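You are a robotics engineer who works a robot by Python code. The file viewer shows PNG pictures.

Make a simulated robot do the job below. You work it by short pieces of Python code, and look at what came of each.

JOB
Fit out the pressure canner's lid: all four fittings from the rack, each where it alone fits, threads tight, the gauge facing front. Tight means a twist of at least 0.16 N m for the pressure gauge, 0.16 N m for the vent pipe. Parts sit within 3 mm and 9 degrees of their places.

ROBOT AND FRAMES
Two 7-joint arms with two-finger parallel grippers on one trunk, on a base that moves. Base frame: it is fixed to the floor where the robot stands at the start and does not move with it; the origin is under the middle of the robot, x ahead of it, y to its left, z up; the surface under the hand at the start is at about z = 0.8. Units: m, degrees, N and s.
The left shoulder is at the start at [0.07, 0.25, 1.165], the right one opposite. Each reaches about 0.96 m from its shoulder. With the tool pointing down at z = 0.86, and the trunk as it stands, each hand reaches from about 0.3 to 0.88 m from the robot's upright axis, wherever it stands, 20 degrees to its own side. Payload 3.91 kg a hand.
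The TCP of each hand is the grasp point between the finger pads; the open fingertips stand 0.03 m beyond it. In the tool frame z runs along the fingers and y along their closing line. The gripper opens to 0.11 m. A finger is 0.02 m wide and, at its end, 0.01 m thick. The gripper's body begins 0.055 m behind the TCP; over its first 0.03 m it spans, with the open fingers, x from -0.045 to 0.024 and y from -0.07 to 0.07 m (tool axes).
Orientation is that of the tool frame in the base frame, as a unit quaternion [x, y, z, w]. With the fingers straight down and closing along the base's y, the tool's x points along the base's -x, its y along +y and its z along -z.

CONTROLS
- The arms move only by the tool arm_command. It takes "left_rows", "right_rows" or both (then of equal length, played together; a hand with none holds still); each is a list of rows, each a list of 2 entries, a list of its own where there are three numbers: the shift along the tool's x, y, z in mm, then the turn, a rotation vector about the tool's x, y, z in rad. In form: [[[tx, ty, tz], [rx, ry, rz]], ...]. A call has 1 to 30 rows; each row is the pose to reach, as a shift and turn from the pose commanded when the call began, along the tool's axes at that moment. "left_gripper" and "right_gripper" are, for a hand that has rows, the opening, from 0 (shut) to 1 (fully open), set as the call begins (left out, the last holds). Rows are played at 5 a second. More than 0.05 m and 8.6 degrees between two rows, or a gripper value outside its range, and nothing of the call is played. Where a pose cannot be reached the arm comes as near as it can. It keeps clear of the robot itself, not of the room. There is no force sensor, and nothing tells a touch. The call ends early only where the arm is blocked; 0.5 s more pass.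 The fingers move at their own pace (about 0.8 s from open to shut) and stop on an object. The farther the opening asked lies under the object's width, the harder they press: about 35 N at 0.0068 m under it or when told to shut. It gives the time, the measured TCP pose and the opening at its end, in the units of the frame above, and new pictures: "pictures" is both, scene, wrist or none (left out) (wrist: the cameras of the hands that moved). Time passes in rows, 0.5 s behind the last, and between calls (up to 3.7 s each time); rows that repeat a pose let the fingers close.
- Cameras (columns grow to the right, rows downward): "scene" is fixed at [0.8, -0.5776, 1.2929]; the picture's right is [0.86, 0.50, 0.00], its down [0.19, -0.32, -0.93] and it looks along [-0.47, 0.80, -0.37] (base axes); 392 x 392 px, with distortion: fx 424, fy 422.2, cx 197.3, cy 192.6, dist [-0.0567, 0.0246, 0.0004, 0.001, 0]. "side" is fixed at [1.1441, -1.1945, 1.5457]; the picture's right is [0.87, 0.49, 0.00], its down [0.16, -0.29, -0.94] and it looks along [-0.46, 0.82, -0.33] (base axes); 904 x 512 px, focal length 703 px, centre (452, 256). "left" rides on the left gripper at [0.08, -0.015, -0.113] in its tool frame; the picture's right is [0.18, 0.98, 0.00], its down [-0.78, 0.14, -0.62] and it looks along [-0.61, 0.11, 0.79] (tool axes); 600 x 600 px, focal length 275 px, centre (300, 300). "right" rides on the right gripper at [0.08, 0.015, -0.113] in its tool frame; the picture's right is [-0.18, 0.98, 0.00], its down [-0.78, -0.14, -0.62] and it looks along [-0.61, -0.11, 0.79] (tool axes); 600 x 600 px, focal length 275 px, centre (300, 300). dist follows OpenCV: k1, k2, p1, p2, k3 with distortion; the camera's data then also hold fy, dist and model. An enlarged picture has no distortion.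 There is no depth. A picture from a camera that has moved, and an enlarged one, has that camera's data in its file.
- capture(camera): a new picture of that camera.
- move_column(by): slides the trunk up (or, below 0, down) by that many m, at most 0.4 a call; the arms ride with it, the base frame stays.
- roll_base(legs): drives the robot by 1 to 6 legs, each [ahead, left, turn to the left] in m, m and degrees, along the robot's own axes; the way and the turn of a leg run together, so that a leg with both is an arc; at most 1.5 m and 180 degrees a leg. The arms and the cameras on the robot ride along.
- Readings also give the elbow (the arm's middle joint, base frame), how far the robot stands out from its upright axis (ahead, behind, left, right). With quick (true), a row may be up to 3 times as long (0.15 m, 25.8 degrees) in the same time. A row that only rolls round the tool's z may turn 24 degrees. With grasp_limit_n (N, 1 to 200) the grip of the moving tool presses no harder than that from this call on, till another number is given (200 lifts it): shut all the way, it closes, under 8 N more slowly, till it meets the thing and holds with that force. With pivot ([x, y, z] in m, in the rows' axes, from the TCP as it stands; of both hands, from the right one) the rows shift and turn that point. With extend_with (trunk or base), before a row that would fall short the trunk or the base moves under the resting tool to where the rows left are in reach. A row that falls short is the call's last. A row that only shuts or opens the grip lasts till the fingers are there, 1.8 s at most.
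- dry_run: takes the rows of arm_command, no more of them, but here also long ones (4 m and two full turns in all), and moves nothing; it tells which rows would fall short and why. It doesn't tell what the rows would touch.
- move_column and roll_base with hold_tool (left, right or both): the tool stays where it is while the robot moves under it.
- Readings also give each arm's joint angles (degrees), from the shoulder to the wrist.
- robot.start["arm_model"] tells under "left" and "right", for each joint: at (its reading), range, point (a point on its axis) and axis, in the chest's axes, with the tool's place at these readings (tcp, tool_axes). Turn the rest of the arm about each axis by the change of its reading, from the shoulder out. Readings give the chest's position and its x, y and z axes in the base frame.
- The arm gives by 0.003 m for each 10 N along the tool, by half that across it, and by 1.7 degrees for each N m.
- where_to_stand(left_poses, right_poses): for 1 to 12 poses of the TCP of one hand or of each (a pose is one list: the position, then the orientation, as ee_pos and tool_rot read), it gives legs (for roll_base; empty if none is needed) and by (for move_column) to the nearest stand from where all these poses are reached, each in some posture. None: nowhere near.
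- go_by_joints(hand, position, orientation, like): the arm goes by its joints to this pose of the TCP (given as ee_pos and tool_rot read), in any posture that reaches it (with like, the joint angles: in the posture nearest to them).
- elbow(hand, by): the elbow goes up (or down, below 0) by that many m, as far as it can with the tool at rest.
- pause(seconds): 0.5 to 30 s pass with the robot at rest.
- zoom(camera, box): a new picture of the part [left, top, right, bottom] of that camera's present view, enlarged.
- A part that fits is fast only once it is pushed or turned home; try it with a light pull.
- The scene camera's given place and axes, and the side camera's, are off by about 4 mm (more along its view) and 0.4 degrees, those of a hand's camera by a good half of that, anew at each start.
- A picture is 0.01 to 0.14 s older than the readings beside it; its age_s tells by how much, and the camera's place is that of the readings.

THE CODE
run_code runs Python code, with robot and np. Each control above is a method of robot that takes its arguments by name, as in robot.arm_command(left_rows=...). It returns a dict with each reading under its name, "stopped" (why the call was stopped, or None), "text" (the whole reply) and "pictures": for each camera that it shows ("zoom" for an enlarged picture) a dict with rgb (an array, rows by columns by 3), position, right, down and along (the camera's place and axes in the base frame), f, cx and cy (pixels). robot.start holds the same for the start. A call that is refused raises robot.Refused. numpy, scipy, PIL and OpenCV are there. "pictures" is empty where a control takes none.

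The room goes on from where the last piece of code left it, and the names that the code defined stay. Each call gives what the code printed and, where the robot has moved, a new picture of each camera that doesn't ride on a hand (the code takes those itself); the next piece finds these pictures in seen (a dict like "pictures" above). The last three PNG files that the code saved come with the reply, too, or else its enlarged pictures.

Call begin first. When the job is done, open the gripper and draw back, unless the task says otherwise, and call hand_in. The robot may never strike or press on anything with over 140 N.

Request:
begin()

```text
The code runs in /workdir/runs/start0.
time_s: 0.0
left_ee_pos: [0.5152, 0.2604, 1.1761]
left_tool_rot: [0.0, 1.0, 0.0, -0.001]
left_gripper_width: 0.1098
left_joint angles: [97.1, 50.2, -67.0, 108.0, 104.1, -115.2, 61.9]
left_elbow: [0.3365, 0.5466, 1.2038]
right_ee_pos: [0.4654, -0.185, 1.2486]
right_tool_rot: [-0.001, 1.0, 0.0, -0.001]
right_gripper_width: 0.1102
right_joint angles: [109.4, 41.6, -69.8, 108.6, -63.5, 115.2, -104.3]
right_elbow: [0.3603, -0.501, 1.277]
trunk travel left (down, up): [-0.6, 0.34]
robot x, y, heading: [0.0015, -0.0001, -0.2]
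stands out: [0.57, 0.29, 0.628, 0.58]
chest position: [0.0034, -0.0, 1.1647]
chest axes: [[1.0, 0.0, -0.0037], [0.0, 1.0, -0.0003], [0.0037, 0.0003, 1.0]]
at 0 s; pictures: scene, side
```

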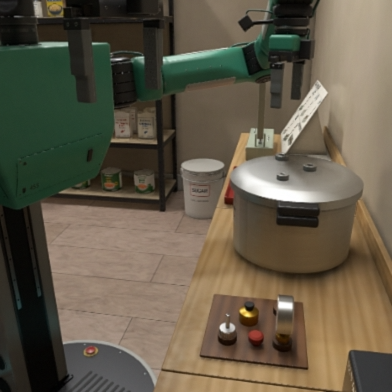

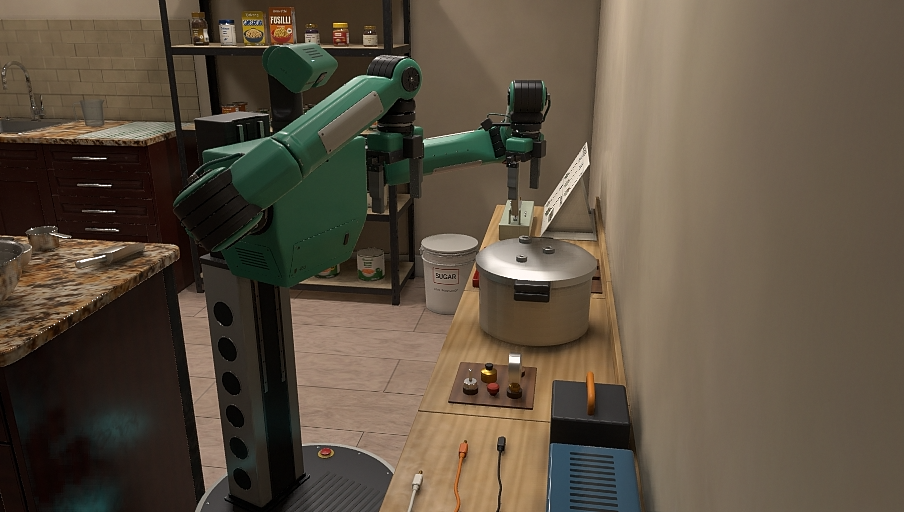

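```python
import numpy as np
from PIL import Image
print(robot.start.keys())
print(robot.start['arm_model'])
def save(p,name):
    Image.fromarray(p['rgb']).save(name)
L=robot.capture(camera='left'); R=robot.capture(camera='right')
print(L['text']);
save(L['pictures']['left'],'l.png'); save(R['pictures']['right'],'r.png')
z=robot.zoom(camera='scene',box=[190,270,320,380]); save(z['pictures']['zoom'],'z.png')
print({k:v for k,v in z['pictures']['zoom'].items() if k!='rgb'})
```

```text
dict_keys(['stopped', 'text', 'time_s', 'left_ee_pos', 'left_tool_rot', 'left_gripper_width', 'left_joint angles', 'left_elbow', 'right_ee_pos', 'right_tool_rot', 'right_gripper_width', 'right_joint angles', 'right_elbow', 'trunk travel left (down, up)', 'robot x, y, heading', 'stands out', 'chest position', 'chest axes', 'pictures', 'arm_model'])
{'left': {'at': [97.14, 50.16, -67.04, 108.0, 104.09, -115.21, 61.95], 'range': [[-66.0, 170.0], [-23.0, 147.0], [-147.0, 147.0], [2.0, 144.0], [-164.0, 164.0], [-115.0, 115.0], [-172.0, 172.0]], 'point': [[0.0657, 0.1741, 0.0006], [0.0657, 0.2497, 0.0006], [0.1419, 0.3418, 0.0105], [0.3328, 0.545, 0.0431], [0.399, 0.4615, 0.0983], [0.5055, 0.2606, 0.2061], [0.5059, 0.2606, 0.1511]], 'axis': [[0.0, -1.0, -0.0003], [-0.1279, -0.0003, 0.9918], [-0.6353, -0.7678, -0.0822], [0.4148, -0.2496, -0.875], [-0.4232, 0.7984, -0.4284], [-0.8823, -0.4707, -0.0057], [-0.0063, -0.0003, 1.0]], 'slides': [False, False, False, False, False, False, False], 'tcp': [0.5067, 0.2606, 0.0161], 'tool_axes': [[-1.0, -0.0005, -0.0063], [-0.0005, 1.0, 0.0003], [0.0063, 0.0003, -1.0]]}, 'right': {'at': [109.38, 41.58, -69.77, 108.64, -63.55, 115.16, -104.29], 'range': [[-66.0, 170.0], [-23.0, 147.0], [-147.0, 147.0], [2.0, 144.0], [-164.0, 164.0], [-115.0, 115.0], [-172.0, 172.0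]], 'point': [[0.0657, -0.1747, 0.0005], [0.0657, -0.2503, 0.0005], [0.1502, -0.33, 0.0306], [0.3569, -0.5018, 0.1115], [0.3995, -0.406, 0.1701], [0.455, -0.1854, 0.2775], [0.4554, -0.1854, 0.2225]], 'axis': [[0.0, -1.0, -0.0003], [0.3353, 0.0003, -0.9421], [0.7047, -0.6638, 0.2506], [-0.5309, -0.2589, 0.8069], [0.2208, 0.877, 0.4267], [-0.969, 0.247, -0.0062], [0.0064, 0.0002, -1.0]], 'slides': [False, False, False, False, False, False, False], 'tcp': [0.4562, -0.1853, 0.0875], 'tool_axes': [[-1.0, 0.0002, -0.0064], [0.0002, 1.0, 0.0002], [0.0064, 0.0002, -1.0]]}}
taken
{'position': array([ 0.8   , -0.5776,  1.2929]), 'right': array([0.8636, 0.5041, 0.    ]), 'down': array([ 0.1865, -0.3195, -0.9291]), 'along': array([-0.4684,  0.8024, -0.3699]), 'f': 1262.4, 'cx': 22.1, 'cy': -203.9, 'age_s': 0.038}
at 0 s; pictures: l.png, r.png, z.png
```

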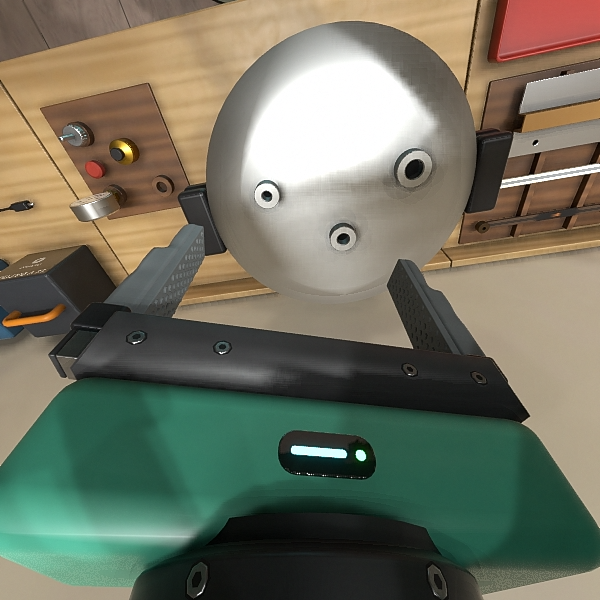

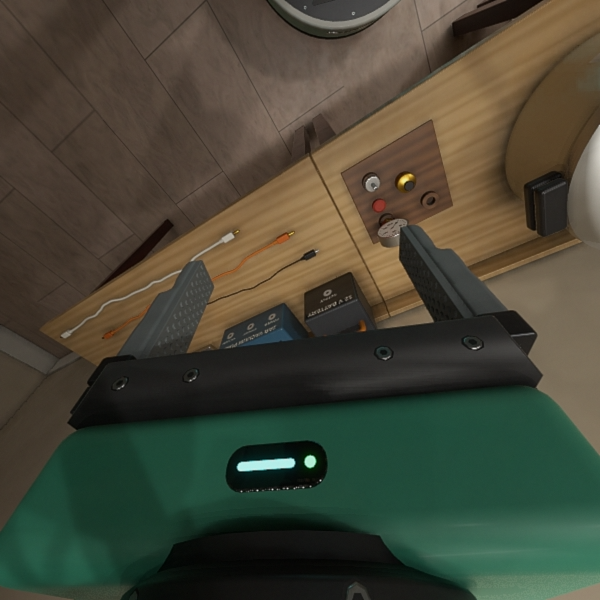

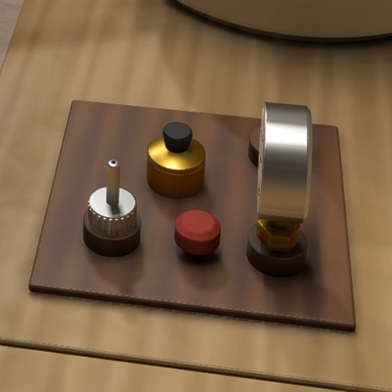

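```python
def zoom(cam,box,name):
    z=robot.zoom(camera=cam,box=box); p=z['pictures']['zoom']; save(p,name); return p
zl1=zoom('left',[230,120,450,280],'z1.png')
zl2=zoom('left',[40,80,200,240],'z2.png')
zs=zoom('side',[500,120,620,240],'z3.png')
print(zl1['rgb'].shape,zs['rgb'].shape)
print({k:v for k,v in L['pictures']['left'].items() if k!='rgb'})
print({k:v for k,v in R['pictures']['right'].items() if k!='rgb'})
```

```text
(600, 600, 3) (512, 904, 3)
{'position': array([0.4344, 0.2482, 1.2898]), 'right': array([-0.1786,  0.9839, -0.0013]), 'down': array([0.7755, 0.1416, 0.6152]), 'along': array([ 0.6055,  0.1089, -0.7883]), 'f': 275.2, 'cx': 300.0, 'cy': 300.0, 'age_s': 0.025}
{'position': array([ 0.3846, -0.1698,  1.3616]), 'right': array([1.779e-01, 9.841e-01, 5.000e-04]), 'down': array([ 0.7758, -0.1406,  0.6151]), 'along': array([ 0.6054, -0.109 , -0.7884]), 'f': 275.2, 'cx': 300.0, 'cy': 300.0, 'age_s': 0.032}
at 0 s; pictures: z1.png, z2.png, z3.png
```

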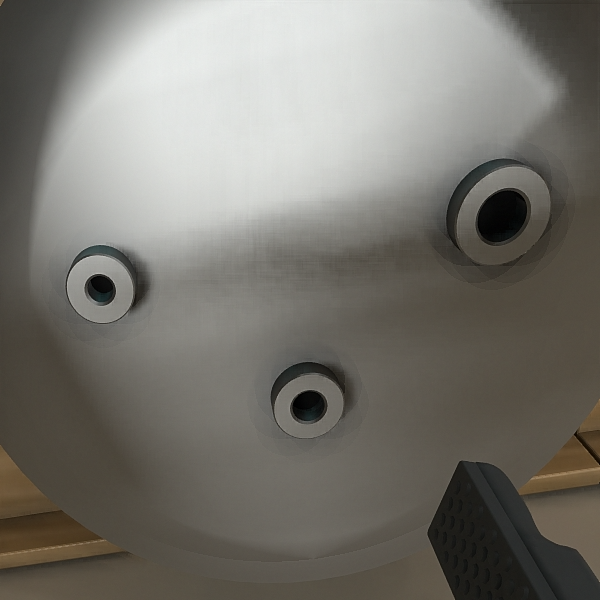

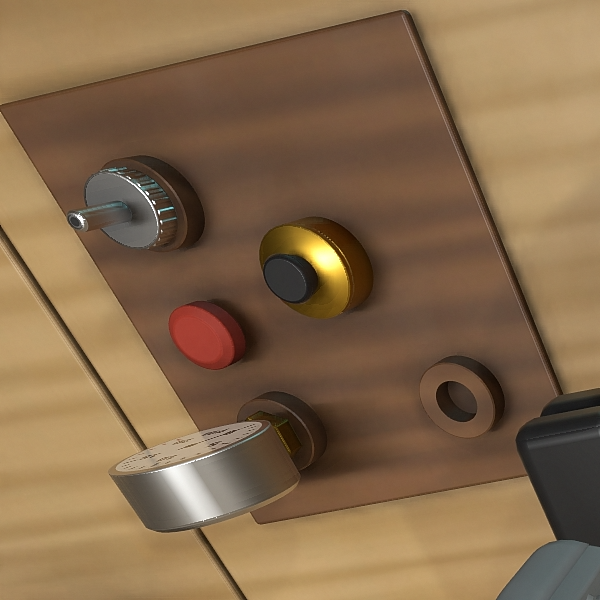

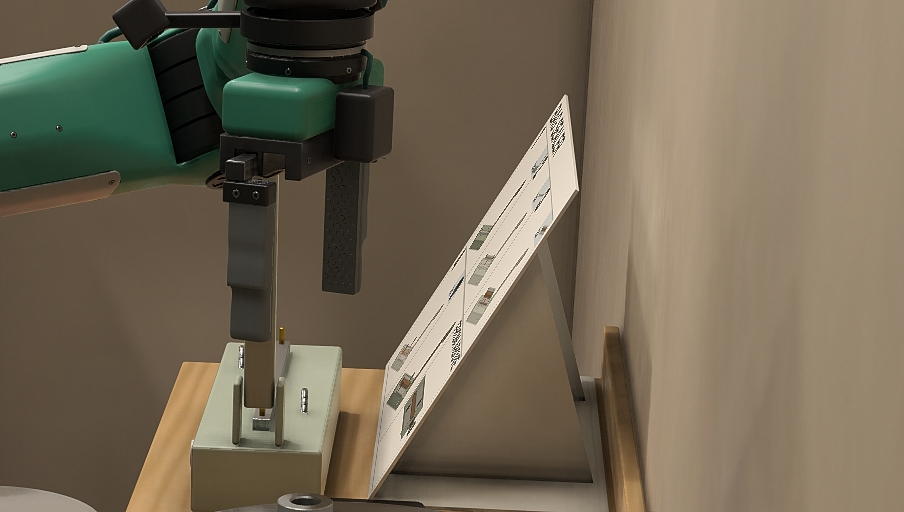

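```python
from scipy.spatial.transform import Rotation as Rot
import cv2
def ray(p,u,v):
    f=p['f']; fy=p.get('fy',f)
    x=(u-p['cx'])/f; y=(v-p['cy'])/fy
    if 'dist' in p and p['dist'] is not None:
        K=np.array([[f,0,p['cx']],[0,fy,p['cy']],[0,0,1.]])
        x,y=cv2.undistortPoints(np.array([[[u,v]]],float),K,np.array(p['dist'],float))[0,0]
    d=np.array(p['right'])*x+np.array(p['down'])*y+np.array(p['along'])
    return np.array(p['position'],float),d/np.linalg.norm(d)
def onz(p,u,v,z):
    o,d=ray(p,u,v); return o+d*(z-o[2])/d[2]
def tri(*obs):
    A=np.zeros((3,3));b=np.zeros(3);rs=[]
    for p,u,v in obs:
        o,d=ray(p,u,v);M=np.eye(3)-np.outer(d,d);A+=M;b+=M@o;rs.append((o,M))
    X=np.linalg.solve(A,b)
    return X.round(4),[round(float(np.linalg.norm(M@(X-o)))*1000,1) for o,M in rs]
def proj(p,X):
    d=np.array(X)-p['position'];z=d@p['along']
    return np.array([p['cx']+p['f']*(d@p['right'])/z,p['cy']+p['f']*(d@p['down'])/z])
zsc=zoom('scene',[230,130,370,270],'z1.png')
zsd=zoom('side',[470,220,610,300],'z2.png')
zr=zoom('right',[330,110,470,250],'z3.png')
print(robot.start['pictures'].keys())
```

```text
dict_keys(['scene', 'right', 'left', 'side'])
at 0 s; pictures: z1.png, z2.png, z3.png
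```

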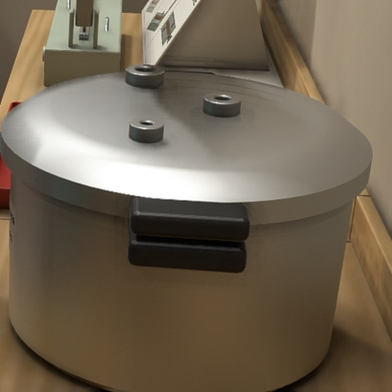

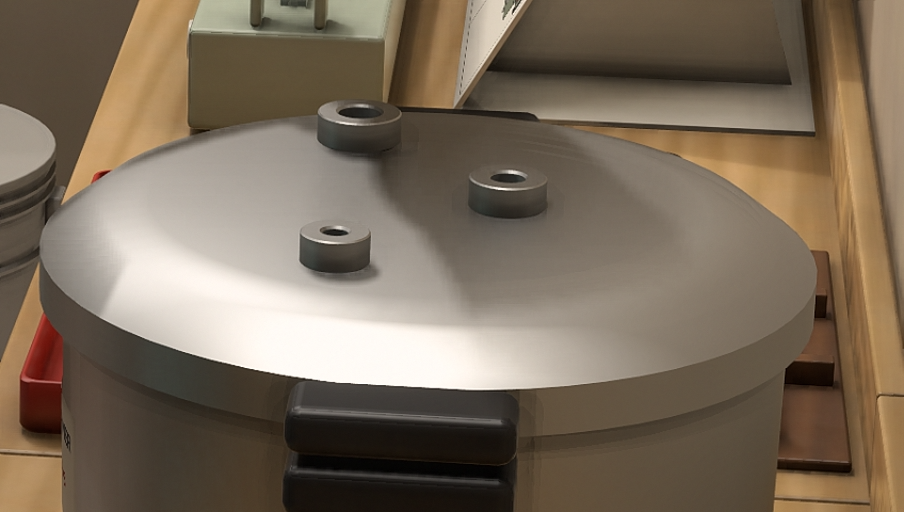

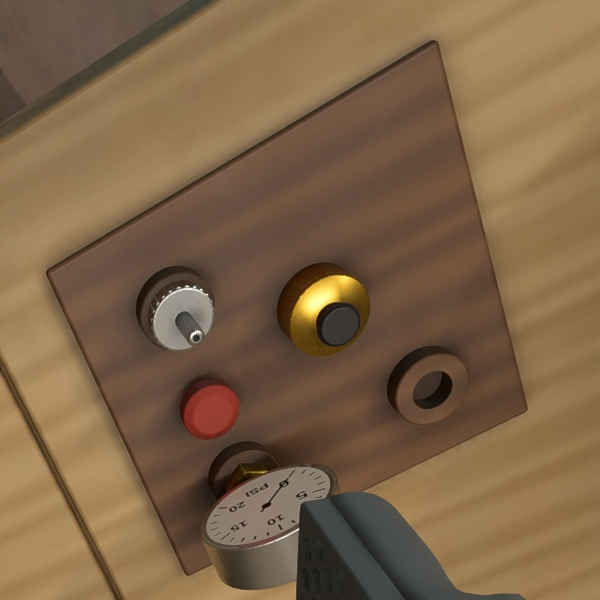

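```python
zrack=z['pictures']['zoom']
print('port small',tri((zl1,100,289),(zsc,146,124),(zsd,335,231)))
print('port mid',tri((zl1,308,406),(zsc,222,99),(zsd,508,177)))
print('port big',tri((zl1,503,215),(zsc,145,69),(zsd,360,112)))
print('vent tip',tri((zl2,77,221),(zr,197,337),(zrack,113,162)))
print('weight top',tri((zl2,287,279),(zr,339,325),(zrack,178,131)))
print('red top',tri((zl2,201,336),(zr,211,410),(zrack,197,222)))
print('empty',tri((zl2,456,400),(zr,432,389)))
print('corner1',tri((zl2,407,11),(zr,436,42),(zrack,73,101)))
print('corner2',tri((zl2,0,106),(zr,48,272),(zrack,30,288)))
print('corner3',tri((zl2,258,523),(zr,188,574),(zrack,354,326)))
Lp=L['pictures']['left'];Rp=R['pictures']['right']
print(onz(Lp,0,62,0.8),onz(Lp,228,5,0.8))
print(onz(Rp,60,320,0.8),onz(Rp,550,5,0.8))
```

```text
port small (array([0.5316, 0.2315, 1.0019]), [3.1, 1.8, 1.4])
port mid (array([0.5634, 0.3215, 1.0013]), [2.5, 1.7, 0.8])
port big (array([0.4808, 0.3704, 1.0009]), [3.6, 2.4, 1.5])
vent tip (array([ 0.5532, -0.064 ,  0.8533]), [3.8, 2.5, 4.2])
weight top (array([ 0.5644, -0.0011,  0.8374]), [4.0, 2.7, 4.6])
red top (array([ 0.5981, -0.0508,  0.8213]), [3.8, 2.5, 4.7])
empty (array([0.6034, 0.0488, 0.8225]), [0.2, 0.2])
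corner1 (array([0.4723, 0.0421, 0.7998]), [4.1, 2.8, 4.6])
corner2 (array([ 0.5312, -0.1179,  0.7994]), [4.7, 3.0, 5.2])
corner3 (array([ 0.6903, -0.0595,  0.8011]), [4.0, 3.1, 4.1])
[ 0.48249993 -0.15514702  0.8       ] [0.3738041  0.14657888 0.8       ]
[ 0.76695919 -0.90748027  0.8       ] [0.35953027 0.19328296 0.8       ]
at 0 s; pictures: none, as the robot has not moved
```

```python
print({k:v for k,v in robot.start.items() if k not in('pictures','text','arm_model')})
print(L.keys())
S={'last':robot.start}
def meas(h,r=None):
    r=r or S['last']
    return np.array(r[h+'_ee_pos'],float),Rot.from_quat(r[h+'_tool_rot'])
CMD={h:meas(h) for h in('left','right')}
R0=Rot.from_quat([0,1,0,0])
def down(yaw): return Rot.from_euler('z',yaw,degrees=True)*R0
def yaw_of(R):
    x=R.apply([-1,0,0]); return np.degrees(np.arctan2(x[1],x[0]))
def tilt_of(R):
    z=R.apply([0,0,1]); return np.degrees(z[:2])
def torows(h,poses):
    p0,r0=CMD[h]
    return [[(r0.inv().apply(np.array(p)-p0)*1000).tolist(),(r0.inv()*r).as_rotvec().tolist()] for p,r in poses]
def state(h):
    r=S['last'];p,R=meas(h)
    print(h,'t',r['time_s'],'pos',p.round(4),'yaw %.2f'%yaw_of(R),'tilt',tilt_of(R).round(2),'w',r[h+'_gripper_width'],'err',((p-CMD[h][0])*1000).round(1),np.degrees((R*CMD[h][1].inv()).as_rotvec()).round(2),'J',r[h+'_joint angles'],'stop',r['stopped'])
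def play(h,poses,grip=None,**kw):
    r=None
    for i in range(0,len(poses),30):
        ch=poses[i:i+30]
        a={h+'_rows':torows(h,ch)}
        if grip is not None: a[h+'_gripper']=grip
        r=robot.arm_command(**a,**kw); S['last']=r
        if r['stopped']:
            print('STOPPED',r['text']); CMD[h]=meas(h); return r
        CMD[h]=(np.array(ch[-1][0],float),ch[-1][1])
    return r
def path(p0,r0,p,R,step=0.03,astep=7.0):
    p=np.array(p,float); rv=(r0.inv()*R).as_rotvec()
    n=int(max(1,np.ceil(np.linalg.norm(p-p0)/step),np.ceil(np.degrees(np.linalg.norm(rv))/astep)))
    return [(p0+(p-p0)*k/n,r0*Rot.from_rotvec(rv*k/n)) for k in range(1,n+1)]
def move(h,p=None,R=None,grip=None,step=0.03,astep=7.0,hold=0,quiet=False,**kw):
    p0,r0=CMD[h]
    if p is None:p=p0
    if R is None:R=r0
    ps=path(p0,r0,p,R,step,astep); ps+= [ps[-1]]*hold
    r=play(h,ps,grip,**kw)
    if not quiet: state(h)
    return r
def dry(h,poses):
    r=robot.dry_run(**{h+'_rows':torows(h,poses)}); print(r['text']); return r
dry('left',[([0.5,0.3,1.12],down(0)),([0.55,0.0,1.12],down(20)),([0.55,-0.03,0.95],down(20)),([0.63,-0.04,0.87],down(110))])
print(robot.where_to_stand(left_poses=[[0.53,0.23,1.05,0,1,0,0],[0.48,0.37,1.15,0,1,0,0],[0.63,-0.04,0.87,0,1,0,0]])['text'])
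```

```text
{'stopped': None, 'time_s': 0.0, 'left_ee_pos': [0.5152, 0.2604, 1.1761], 'left_tool_rot': [0.0, 1.0, 0.0, -0.001], 'left_gripper_width': 0.1098, 'left_joint angles': [97.1, 50.2, -67.0, 108.0, 104.1, -115.2, 61.9], 'left_elbow': [0.3365, 0.5466, 1.2038], 'right_ee_pos': [0.4654, -0.185, 1.2486], 'right_tool_rot': [-0.001, 1.0, 0.0, -0.001], 'right_gripper_width': 0.1102, 'right_joint angles': [109.4, 41.6, -69.8, 108.6, -63.5, 115.2, -104.3], 'right_elbow': [0.3603, -0.501, 1.277], 'trunk travel left (down, up)': [-0.6, 0.34], 'robot x, y, heading': [0.0015, -0.0001, -0.2], 'stands out': [0.57, 0.29, 0.628, 0.58], 'chest position': [0.0034, -0.0, 1.1647], 'chest axes': [[1.0, 0.0, -0.0037], [0.0, 1.0, -0.0003], [0.0037, 0.0003, 1.0]]}
dict_keys(['stopped', 'text', 'taken', 'pictures'])
every row is in reach
legs: [[0.0, -0.075, 0.0]]
by: 0.0
at 0 s; pictures: scene, side
```

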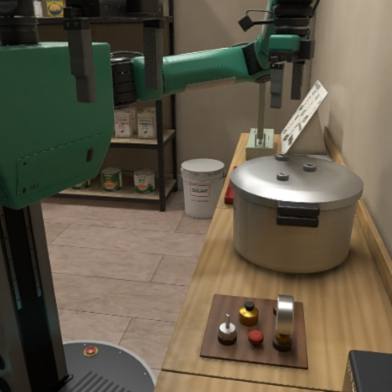

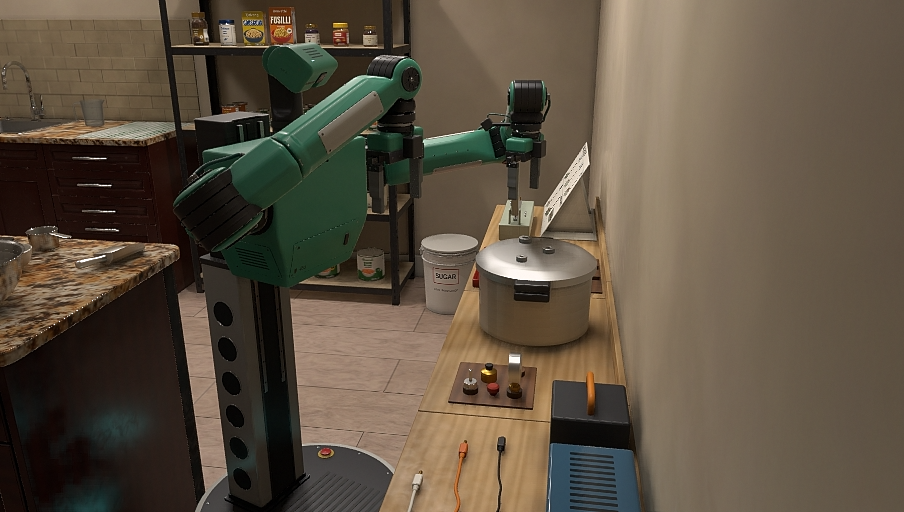

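```python
PORT={'s':np.array([0.5316,0.2315,1.0015]),'m':np.array([0.5634,0.3215,1.0013]),'b':np.array([0.4808,0.3704,1.001])}
def cap(cam):
    return robot.capture(camera=cam)['pictures'][cam]
def zoomat(cam,X,half=50,full=None,name=None):
    full=full or cap(cam)
    u,v=proj(full,X); H,W=full['rgb'].shape[:2]
    hw=half*W/H
    u=min(max(u,hw),W-hw); v=min(max(v,half),H-half)
    p=robot.zoom(camera=cam,box=[int(round(u-hw)),int(round(v-half)),int(round(u-hw))+int(round(2*hw)),int(round(v-half))+int(2*half)])['pictures']['zoom']
    if name: save(p,name)
    return p
def mosaic(ps,name,cols=3,size=None):
    ims=[p['rgb'] if isinstance(p,dict) else p for p in ps]
    if size: ims=[cv2.resize(i,(int(size*i.shape[1]/i.shape[0]),size),interpolation=cv2.INTER_AREA if i.shape[0]>size else cv2.INTER_CUBIC) for i in ims]
    h=max(i.shape[0] for i in ims);w=max(i.shape[1] for i in ims)
    rows=(len(ims)+cols-1)//cols
    M=np.zeros((rows*h,cols*w,3),np.uint8)
    for k,i in enumerate(ims): M[(k//cols)*h:(k//cols)*h+i.shape[0],(k%cols)*w:(k%cols)*w+i.shape[1]]=i
    Image.fromarray(M).save(name)
VIEWS=[]
def portviews():
    f=cap('left'); d={'full':f,'pose':meas('left')}
    for k in PORT: d[k]=zoomat('left',PORT[k],50,f)
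    VIEWS.append(d); return d
move('left',[0.50,0.30,1.11],down(0),hold=2)
d=portviews()
move('left',[0.515,0.28,1.11],down(70),hold=2)
d2=portviews()
mosaic([d['full'],d2['full']],'a.png',2)
mosaic([d[k] for k in 'smb']+[d2[k] for k in 'smb'],'b.png',3)
```

```text
left t 1.9 pos [0.499  0.3011 1.1106] yaw 0.00 tilt [-0.11  0.  ] w 0.1098 err [-1.   1.1  0.6] [0.   0.11 0.  ] J [101.2, 60.1, -81.2, 114.6, 103.1, -104.3, 56.5] stop None
left t 4.6 pos [0.5153 0.281  1.1117] yaw 69.96 tilt [-0.23  0.12] w 0.1098 err [0.3 1.  1.7] [ 0.12  0.23 -0.04] J [104.2, 56.6, -85.5, 112.2, 103.6, -102.0, 127.3] stop None
at 5 s; pictures: scene, side, a.png, b.png
```

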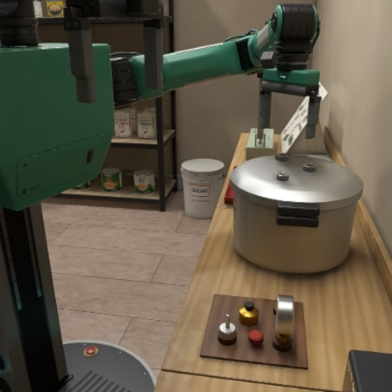

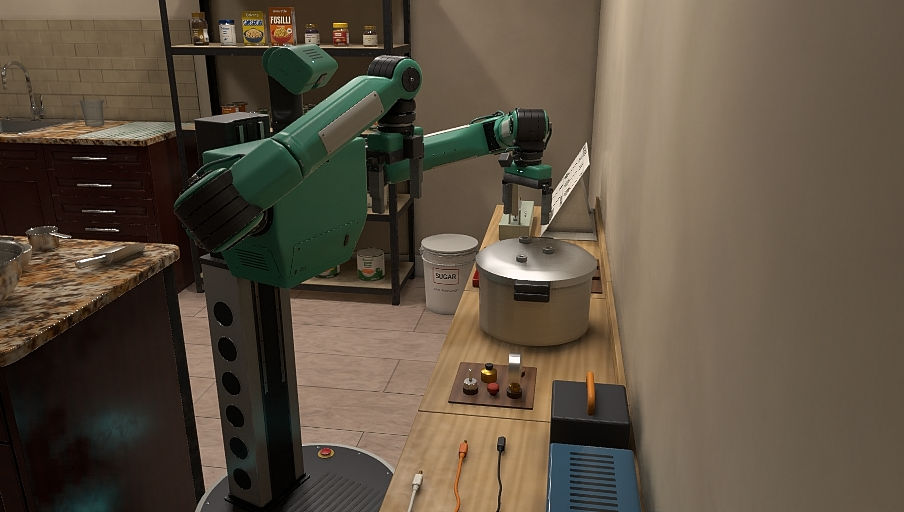

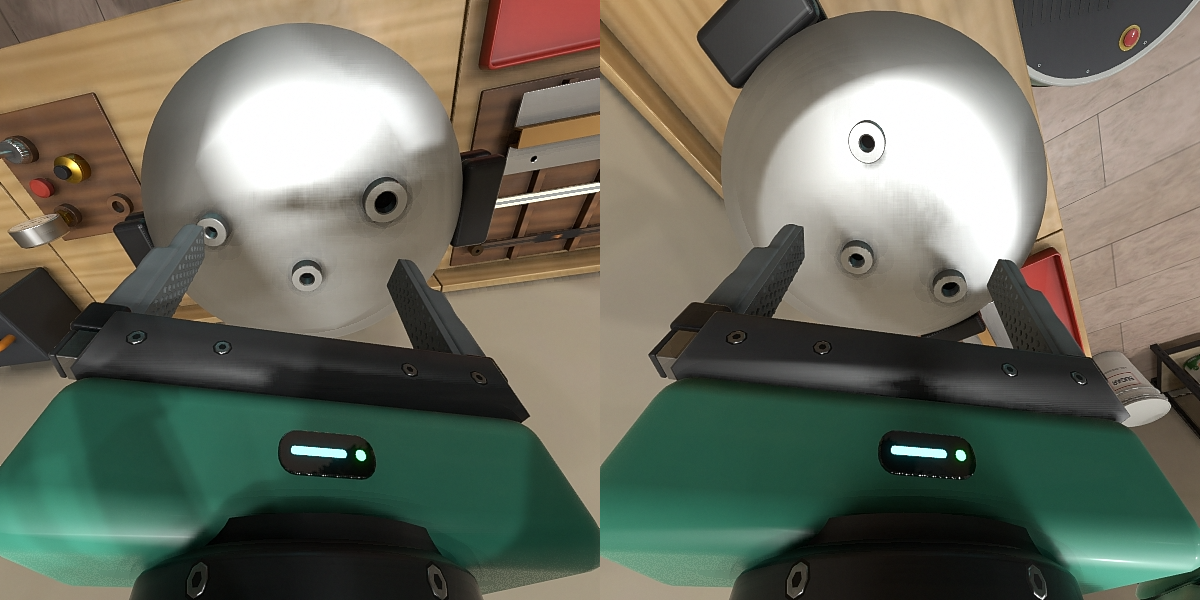

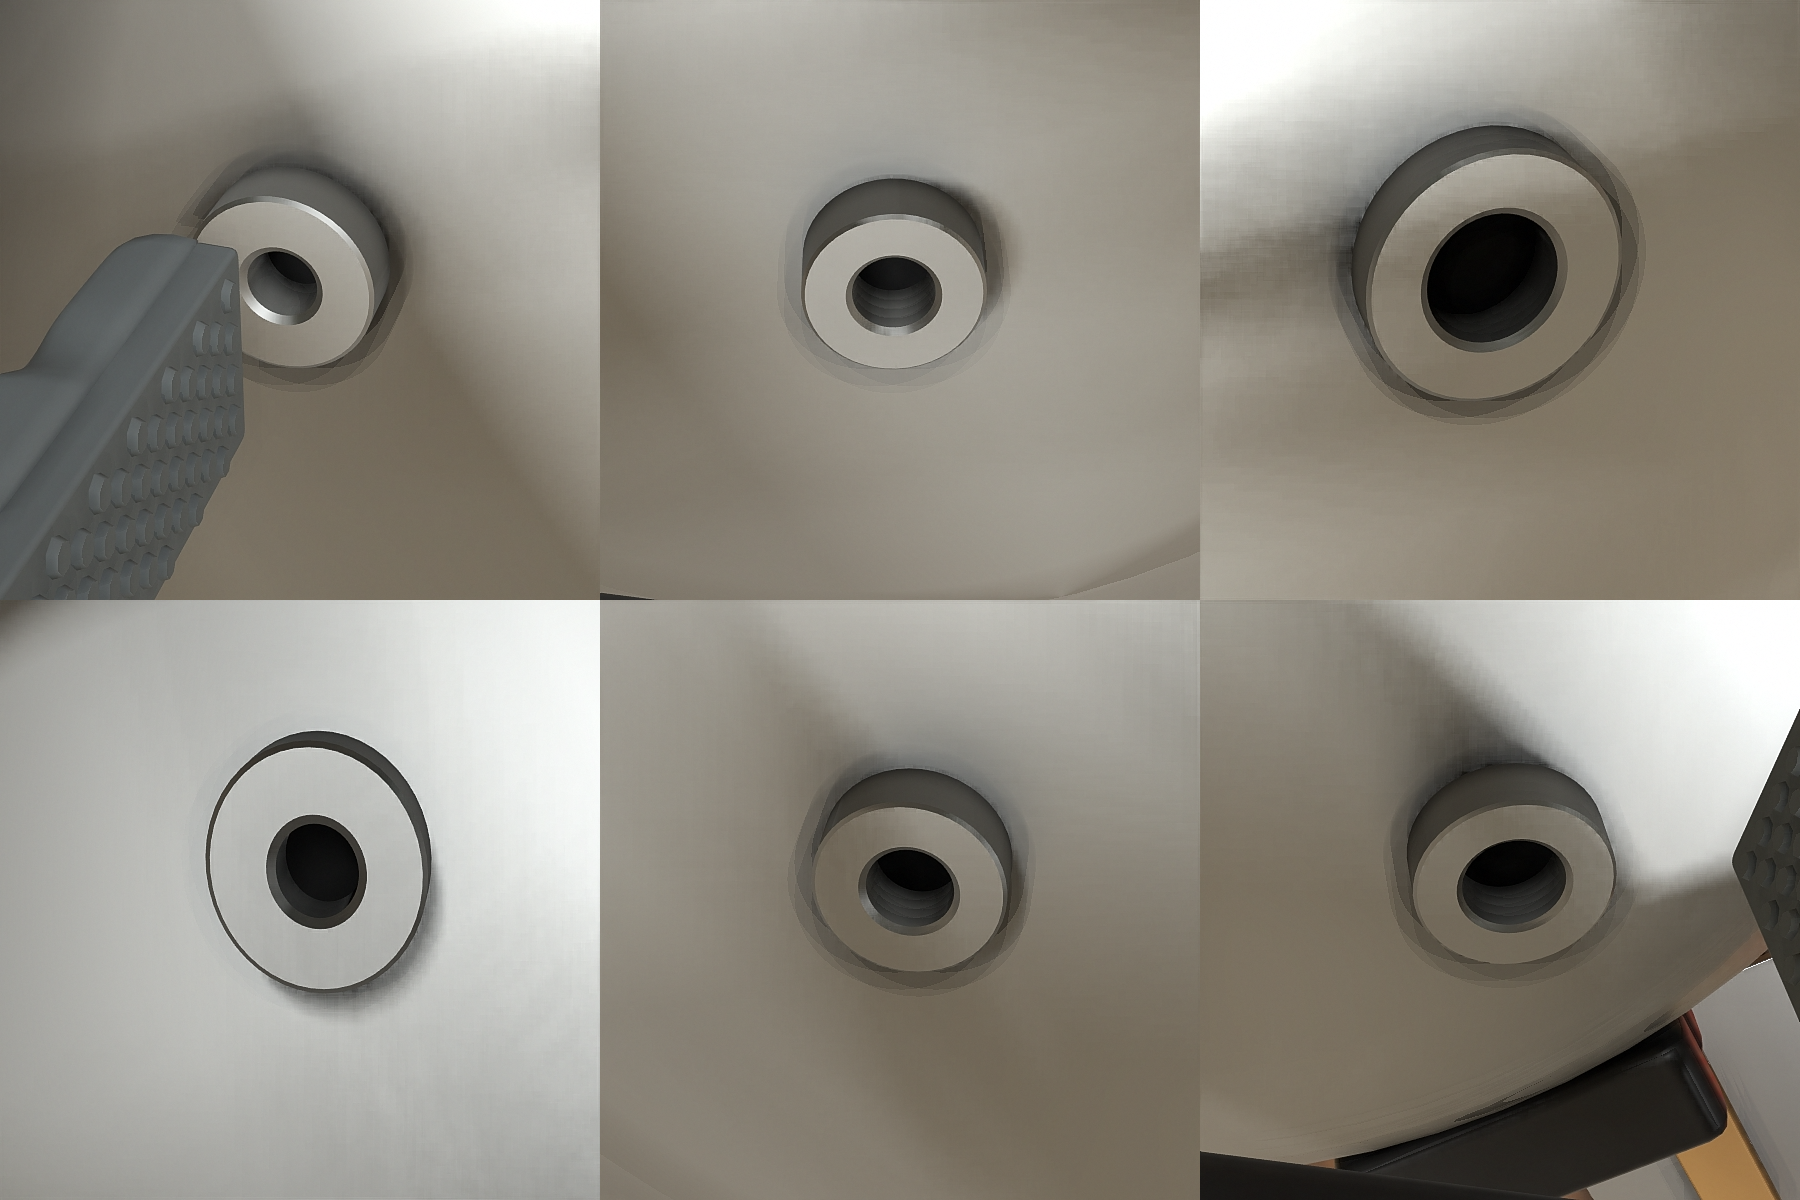

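```python
move('left',[0.53,0.32,1.10],down(-60),hold=2)
d3=portviews()
move('left',[0.515,0.32,1.10],down(-140),hold=2)
d4=portviews()
move('left',[0.50,0.30,1.10],down(-200),hold=2)
d5=portviews()
mosaic([d3['full'],d4['full'],d5['full']],'a.png',3)
mosaic([x[k] for x in (d3,d4,d5) for k in 'smb'],'b.png',3)
```

```text
left t 8.9 pos [0.5291 0.3204 1.1008] yaw -60.26 tilt [ 0.3  -0.17] w 0.1098 err [-0.9  0.4  0.8] [-0.17 -0.3  -0.26] J [96.6, 60.0, -78.6, 109.8, 98.9, -104.6, -8.8] stop None
left t 11.8 pos [0.5148 0.3209 1.1014] yaw -140.01 tilt [-0.07 -0.15] w 0.1098 err [-0.2  0.9  1.4] [-0.15  0.07 -0.01] J [93.0, 61.0, -74.3, 112.4, 98.4, -106.1, -87.3] stop None
left t 14.1 pos [0.4978 0.3006 1.1007] yaw 159.96 tilt [ 0.11 -0.02] w 0.1098 err [-2.2  0.6  0.7] [-0.02 -0.11 -0.04] J [89.9, 59.9, -70.8, 115.9, 98.3, -107.0, -142.8] stop None
at 14 s; pictures: scene, side, a.png, b.png
```

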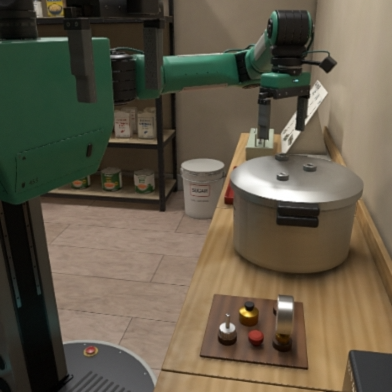

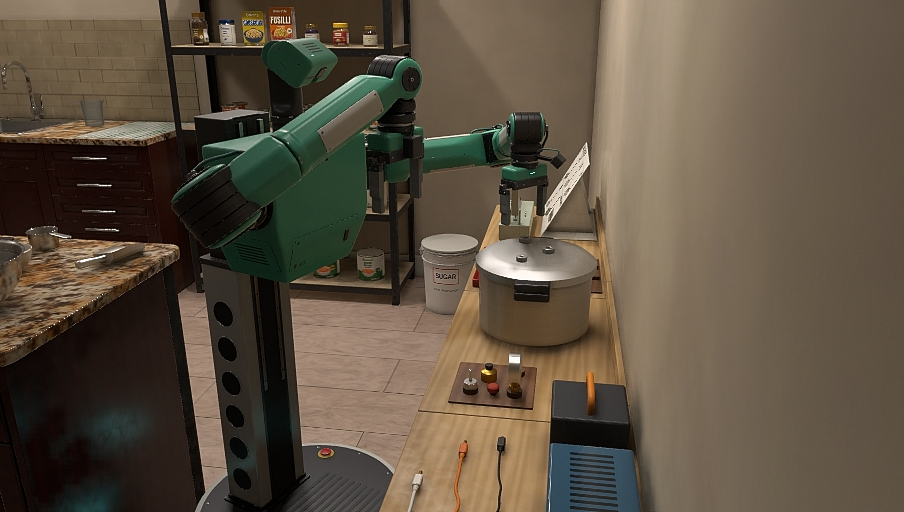

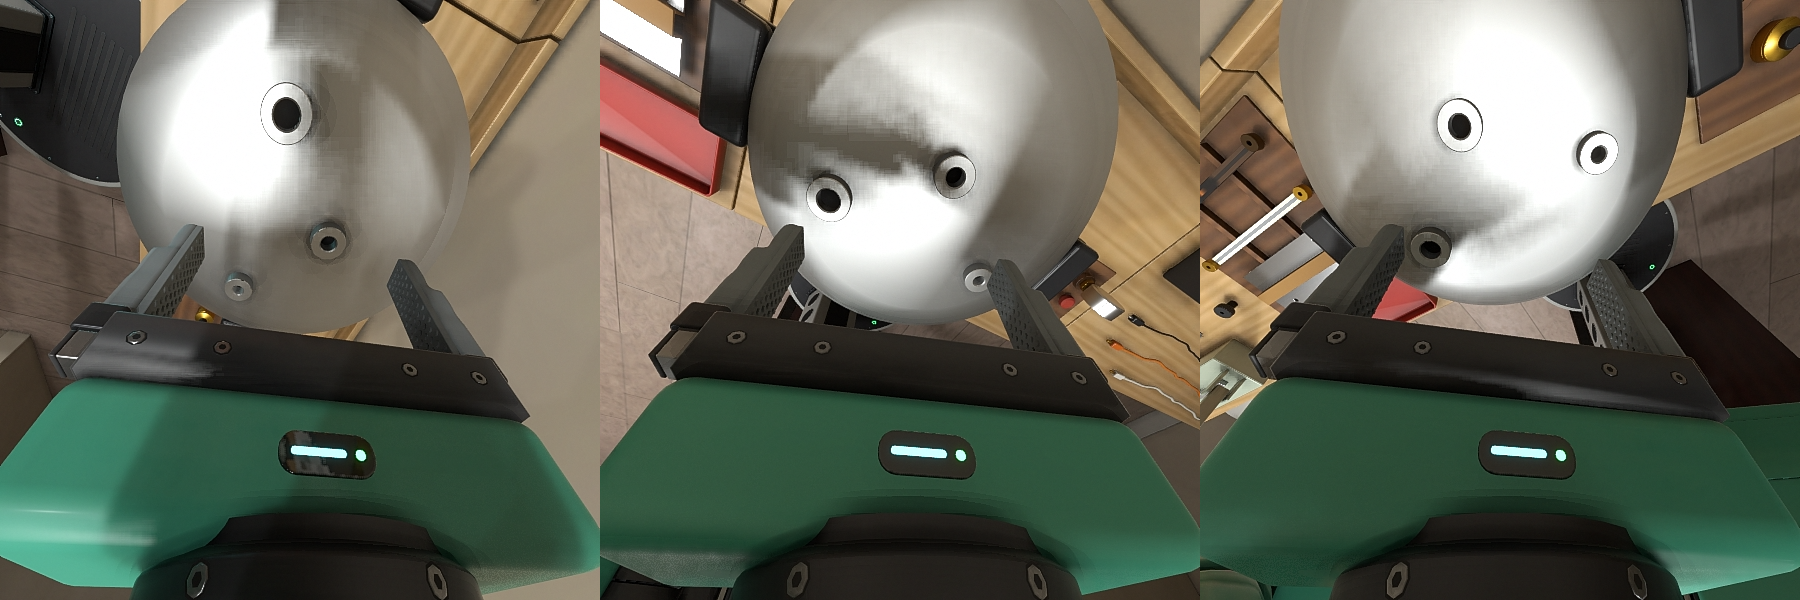

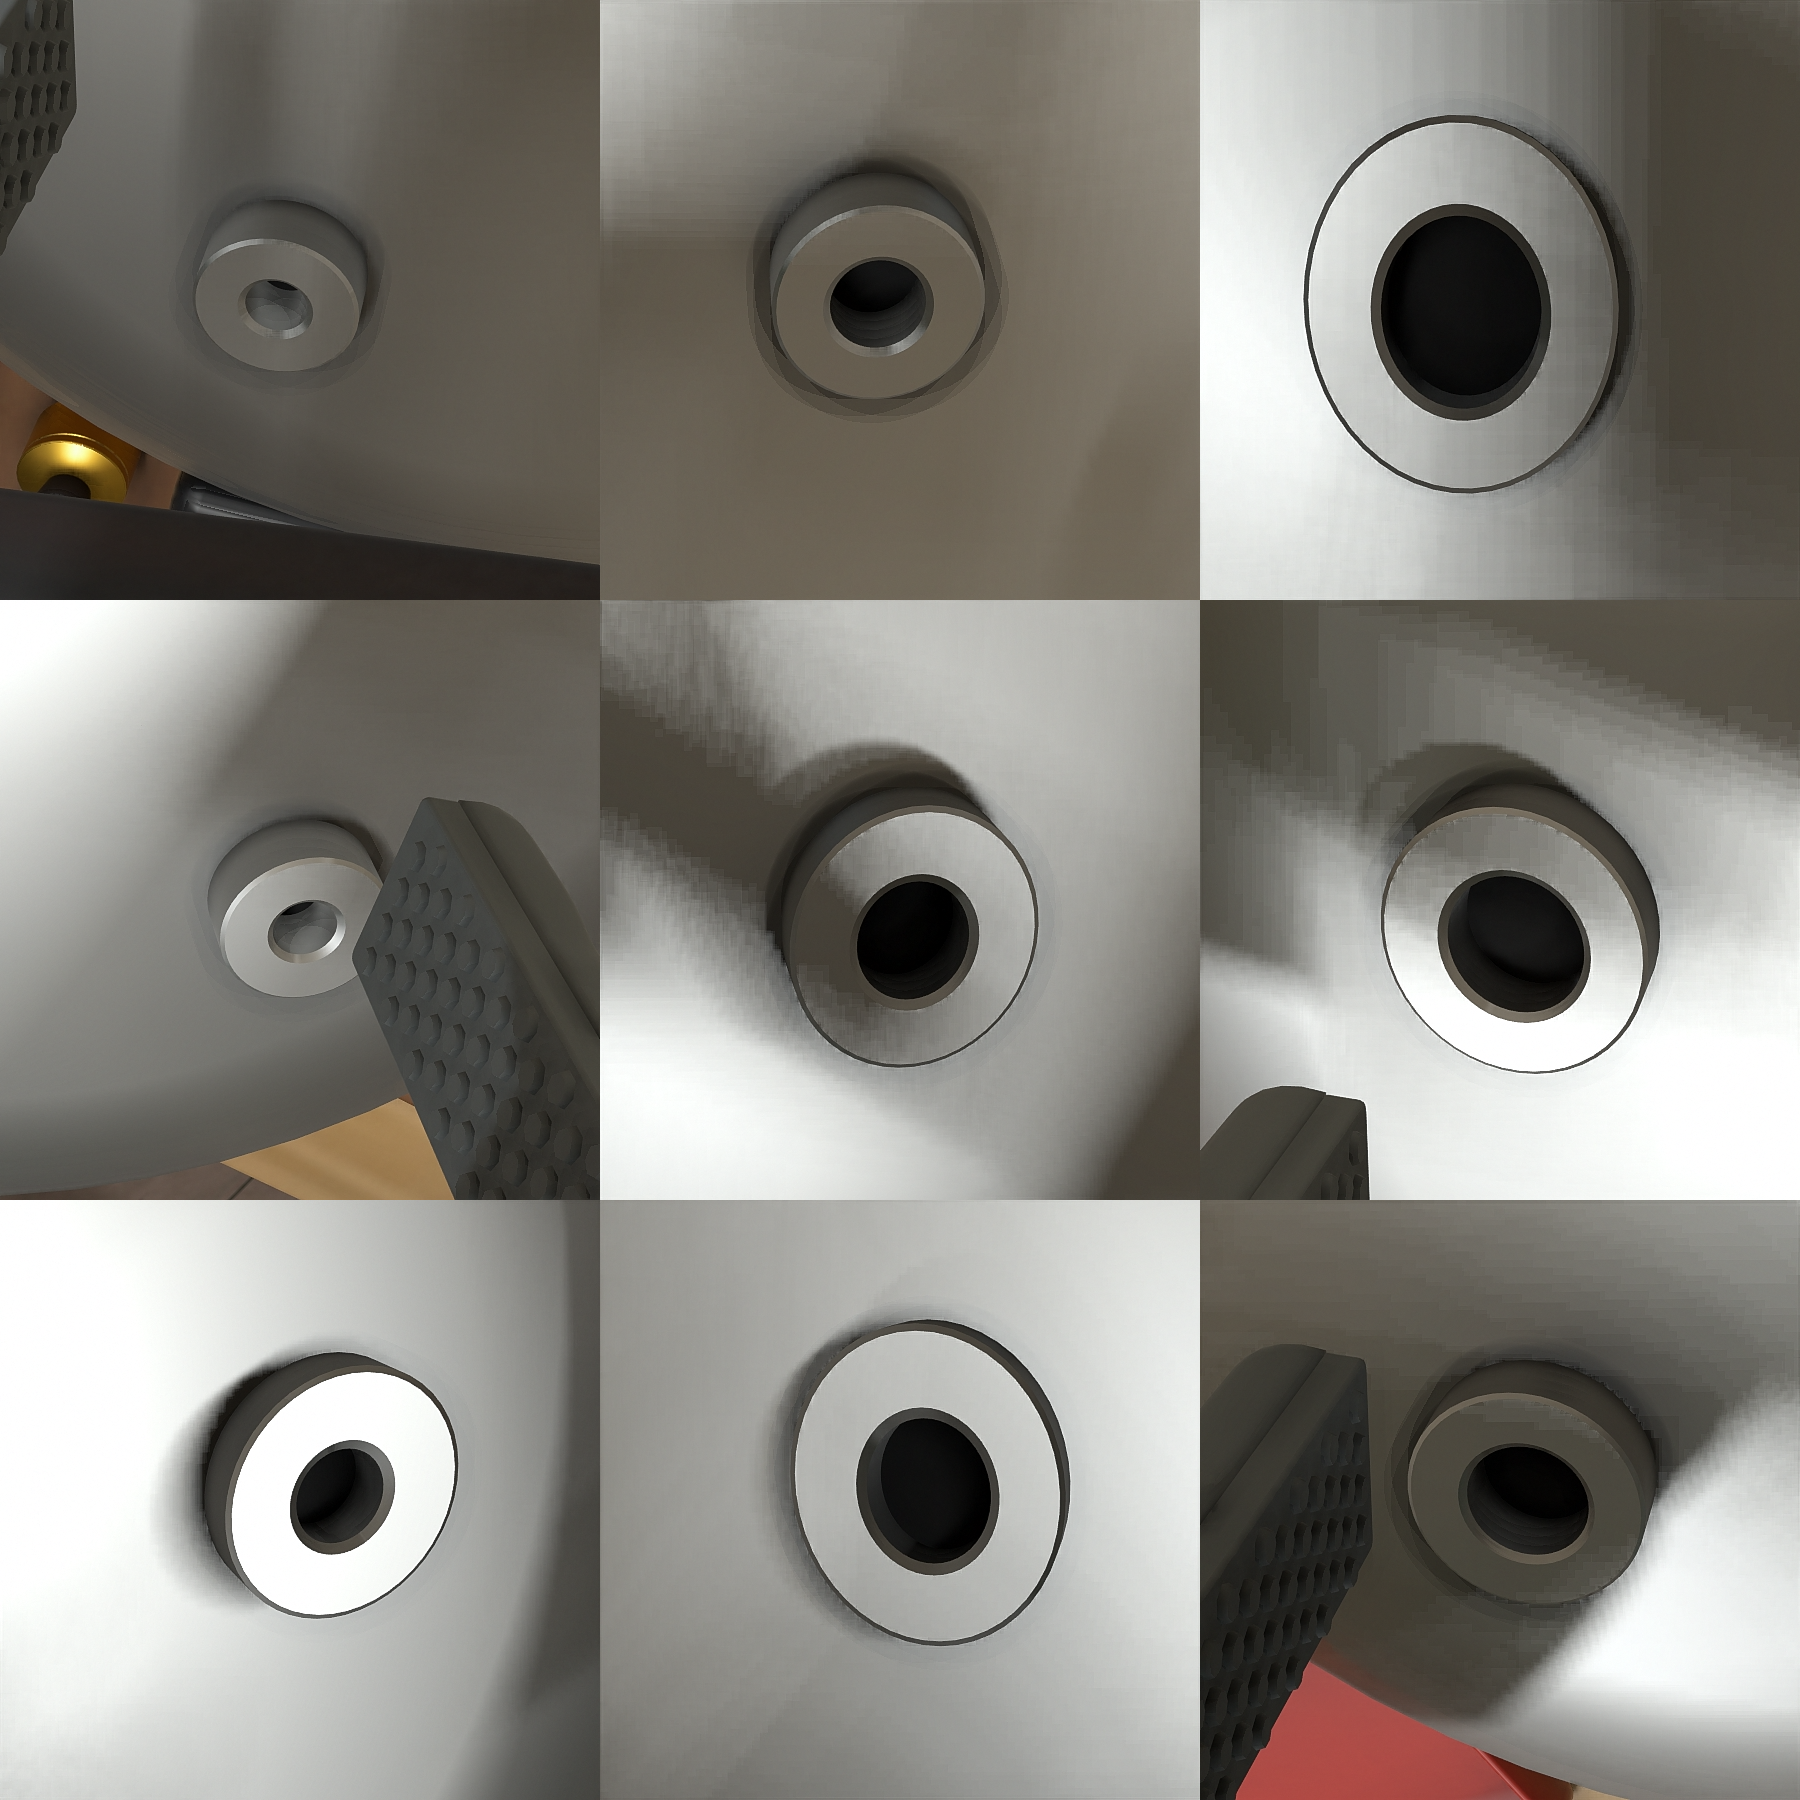

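```python
from scipy.optimize import least_squares
obs=[dict(s=(282,286),m=(294,294),b=(294,280)),dict(s=(316,271),m=(309,291),b=(315,286)),dict(s=(275,308),m=(282,306),b=(261,312)),dict(s=(306,331),m=(315,342),b=(314,346)),dict(s=(342,297),m=(327,291),b=(326,303))]
def corr(p,c):
    M=np.array([p['right'],p['down'],p['along']]).T
    U,_,Vt=np.linalg.svd(M);M=U@Vt
    q=dict(p); q['position']=np.array(p['position'])+M@c[:3]
    M2=M@Rot.from_rotvec(c[3:6]).as_matrix()
    q['right'],q['down'],q['along']=M2.T
    return q
OBS=[(VIEWS[i][k],k,o[k]) for i,o in enumerate(obs) for k in 'smb']
OBS+=[(zl1,'s',(100,289)),(zl1,'m',(308,406)),(zl1,'b',(503,215))]
def res(x,full=False):
    c=x[:6];P=dict(zip('smb',x[6:].reshape(3,3)));r=[]
    for p,k,uv in OBS:
        q=corr(p,c); dist=(P[k]-q['position'])@q['along']
        r+=list((proj(q,P[k])-uv)/q['f']*dist/0.0003)
    if full: return np.array(r).reshape(-1,2)*0.3
    return np.r_[r,c[:3]/0.002,c[3:]/np.radians(0.25)]
s=least_squares(res,np.r_[np.zeros(6),PORT['s'],PORT['m'],PORT['b']],x_scale=0.001)
print(s.x[:3]*1000,np.degrees(s.x[3:6]));print(s.x[6:].reshape(3,3).round(4));print(res(s.x,True).round(2))
print(np.sqrt(np.diag(np.linalg.inv(s.jac.T@s.jac)))*1000)
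for v in VIEWS:
    p,Rr=v['pose'];f=v['full'];print(Rr.inv().apply(f['position']-p).round(4),Rr.inv().apply(f['along']).round(4),Rr.inv().apply(f['right']).round(4))
```

```text
[-1.14467136  2.88281997  1.78022122] [-0.1511244   0.18594822 -0.22760488]
[[0.5294 0.2313 1.0125]
 [0.5599 0.3184 1.0124]
 [0.4796 0.3641 1.0124]]
[[-0.82  0.02]
 [-0.81  0.11]
 [-0.91  0.05]
 [ 0.1   0.16]
 [ 0.04  0.08]
 [ 0.18  0.07]
 [-0.02  0.37]
 [-0.16  0.28]
 [ 0.12 -0.18]
 [ 0.32 -0.96]
 [ 0.09 -0.95]
 [ 0.12 -0.64]
 [ 0.03  0.58]
 [ 0.3   0.58]
 [ 0.26  0.68]
 [ 0.38 -0.23]
 [ 0.49 -0.12]
 [ 0.28  0.15]]
[0.58441664 1.31396902 1.61999887 2.33705671 2.67853268 2.43880875
 0.2379324  0.29439514 2.1516924  0.23004793 0.19587735 2.16756811
 0.23042167 0.27560504 2.16439749]
[ 0.0814 -0.0139 -0.1146] [-0.6053  0.1094  0.7885] [1.781e-01 9.840e-01 2.000e-04]
[ 0.0805 -0.0136 -0.1131] [-0.6045  0.1088  0.7893] [0.1784 0.9839 0.0012]
[ 0.0823 -0.0157 -0.1134] [-0.6044  0.1113  0.7889] [1.820e-01 9.832e-01 7.000e-04]
[ 0.0793 -0.0155 -0.1145] [-0.6044  0.1067  0.7895] [0.176  0.9844 0.0016]
[ 0.0811 -0.0167 -0.1143] [-0.6046  0.1096  0.789 ] [ 1.779e-01  9.841e-01 -4.000e-04]
at 14 s; pictures: none, as the robot has not moved
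```

```python
CAL=s.x[:6].copy()
for k,P in zip('smb',s.x[6:].reshape(3,3)): PORT[k]=P.copy()
for v,c in zip(VIEWS,[([0.50,0.30,1.11],0),([0.515,0.28,1.11],70),([0.53,0.32,1.10],-60),([0.515,0.32,1.10],-140),([0.50,0.30,1.10],-200)]):
    v['cmd']=(np.array(c[0]),down(c[1]))
def goyaw(h,p,y0,y1,step=0.03,astep=7.0,hold=2,grip=None,quiet=False,**kw):
    p0=CMD[h][0];p=np.array(p,float)
    n=int(max(1,np.ceil(np.linalg.norm(p-p0)/step),np.ceil(abs(y1-y0)/astep)))
    ps=[(p0+(p-p0)*k/n,down(y0+(y1-y0)*k/n)) for k in range(1,n+1)]
    ps+=[ps[-1]]*hold
    r=None
    # keep each call's total turn under 170 degrees
    per=int(min(30,max(1,170/max(1e-6,abs(y1-y0)/n))))
    for i in range(0,len(ps),per):
        r=play(h,ps[i:i+per],grip,**kw)
        if r['stopped']: break
    if not quiet: state(h)
    return r
move('right',[0.43,-0.36,1.22],down(0))
goyaw('left',[0.50,0.25,1.12],-200,-70)
goyaw('left',[0.56,0.0,1.10],-70,20)
goyaw('left',[0.57,-0.03,0.97],20,20)
RACK={'vent':np.array([0.5532,-0.064,0.8533]),'wt':np.array([0.5644,-0.0011,0.8374]),'red':np.array([0.5981,-0.0508,0.8213]),'gauge':np.array([0.64,-0.035,0.86])}
RV=[]
def rackviews():
    f=cap('left'); d={'full':f,'pose':meas('left'),'cmd':CMD['left']}
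    for k in RACK: d[k]=zoomat('left',RACK[k],60,f)
    RV.append(d); return d
e=rackviews()
save(e['full'],'a.png');mosaic([e[k] for k in RACK],'b.png',2)
```

```text
right t 16.5 pos [ 0.4297 -0.3617  1.2199] yaw 0.11 tilt [-0.11 -0.  ] w 0.1102 err [-0.3 -1.7 -0.1] [0.   0.11 0.11] J [122.8, 69.3, -89.0, 116.3, -64.3, 112.5, -127.7] stop None
left t 21.5 pos [0.4997 0.2508 1.1216] yaw -70.21 tilt [0.07 0.09] w 0.1098 err [-0.3  0.8  1.6] [ 0.09 -0.07 -0.21] J [96.1, 53.6, -75.8, 115.4, 101.5, -105.5, -6.5] stop None
left t 24.7 pos [0.5585 0.0016 1.0996] yaw 19.92 tilt [-0.09 -0.13] w 0.1098 err [-1.5  1.6 -0.4] [-0.13  0.09 -0.08] J [99.3, 18.0, -84.8, 93.8, 99.3, -97.2, 96.7] stop None
left t 26.4 pos [ 0.571  -0.029   0.9709] yaw 19.81 tilt [-0.09 -0.13] w 0.1098 err [1.  1.  0.9] [-0.13  0.09 -0.19] J [91.0, 14.2, -93.1, 91.1, 90.9, -86.9, 96.6] stop None
at 26 s; pictures: scene, side, a.png, b.png
```

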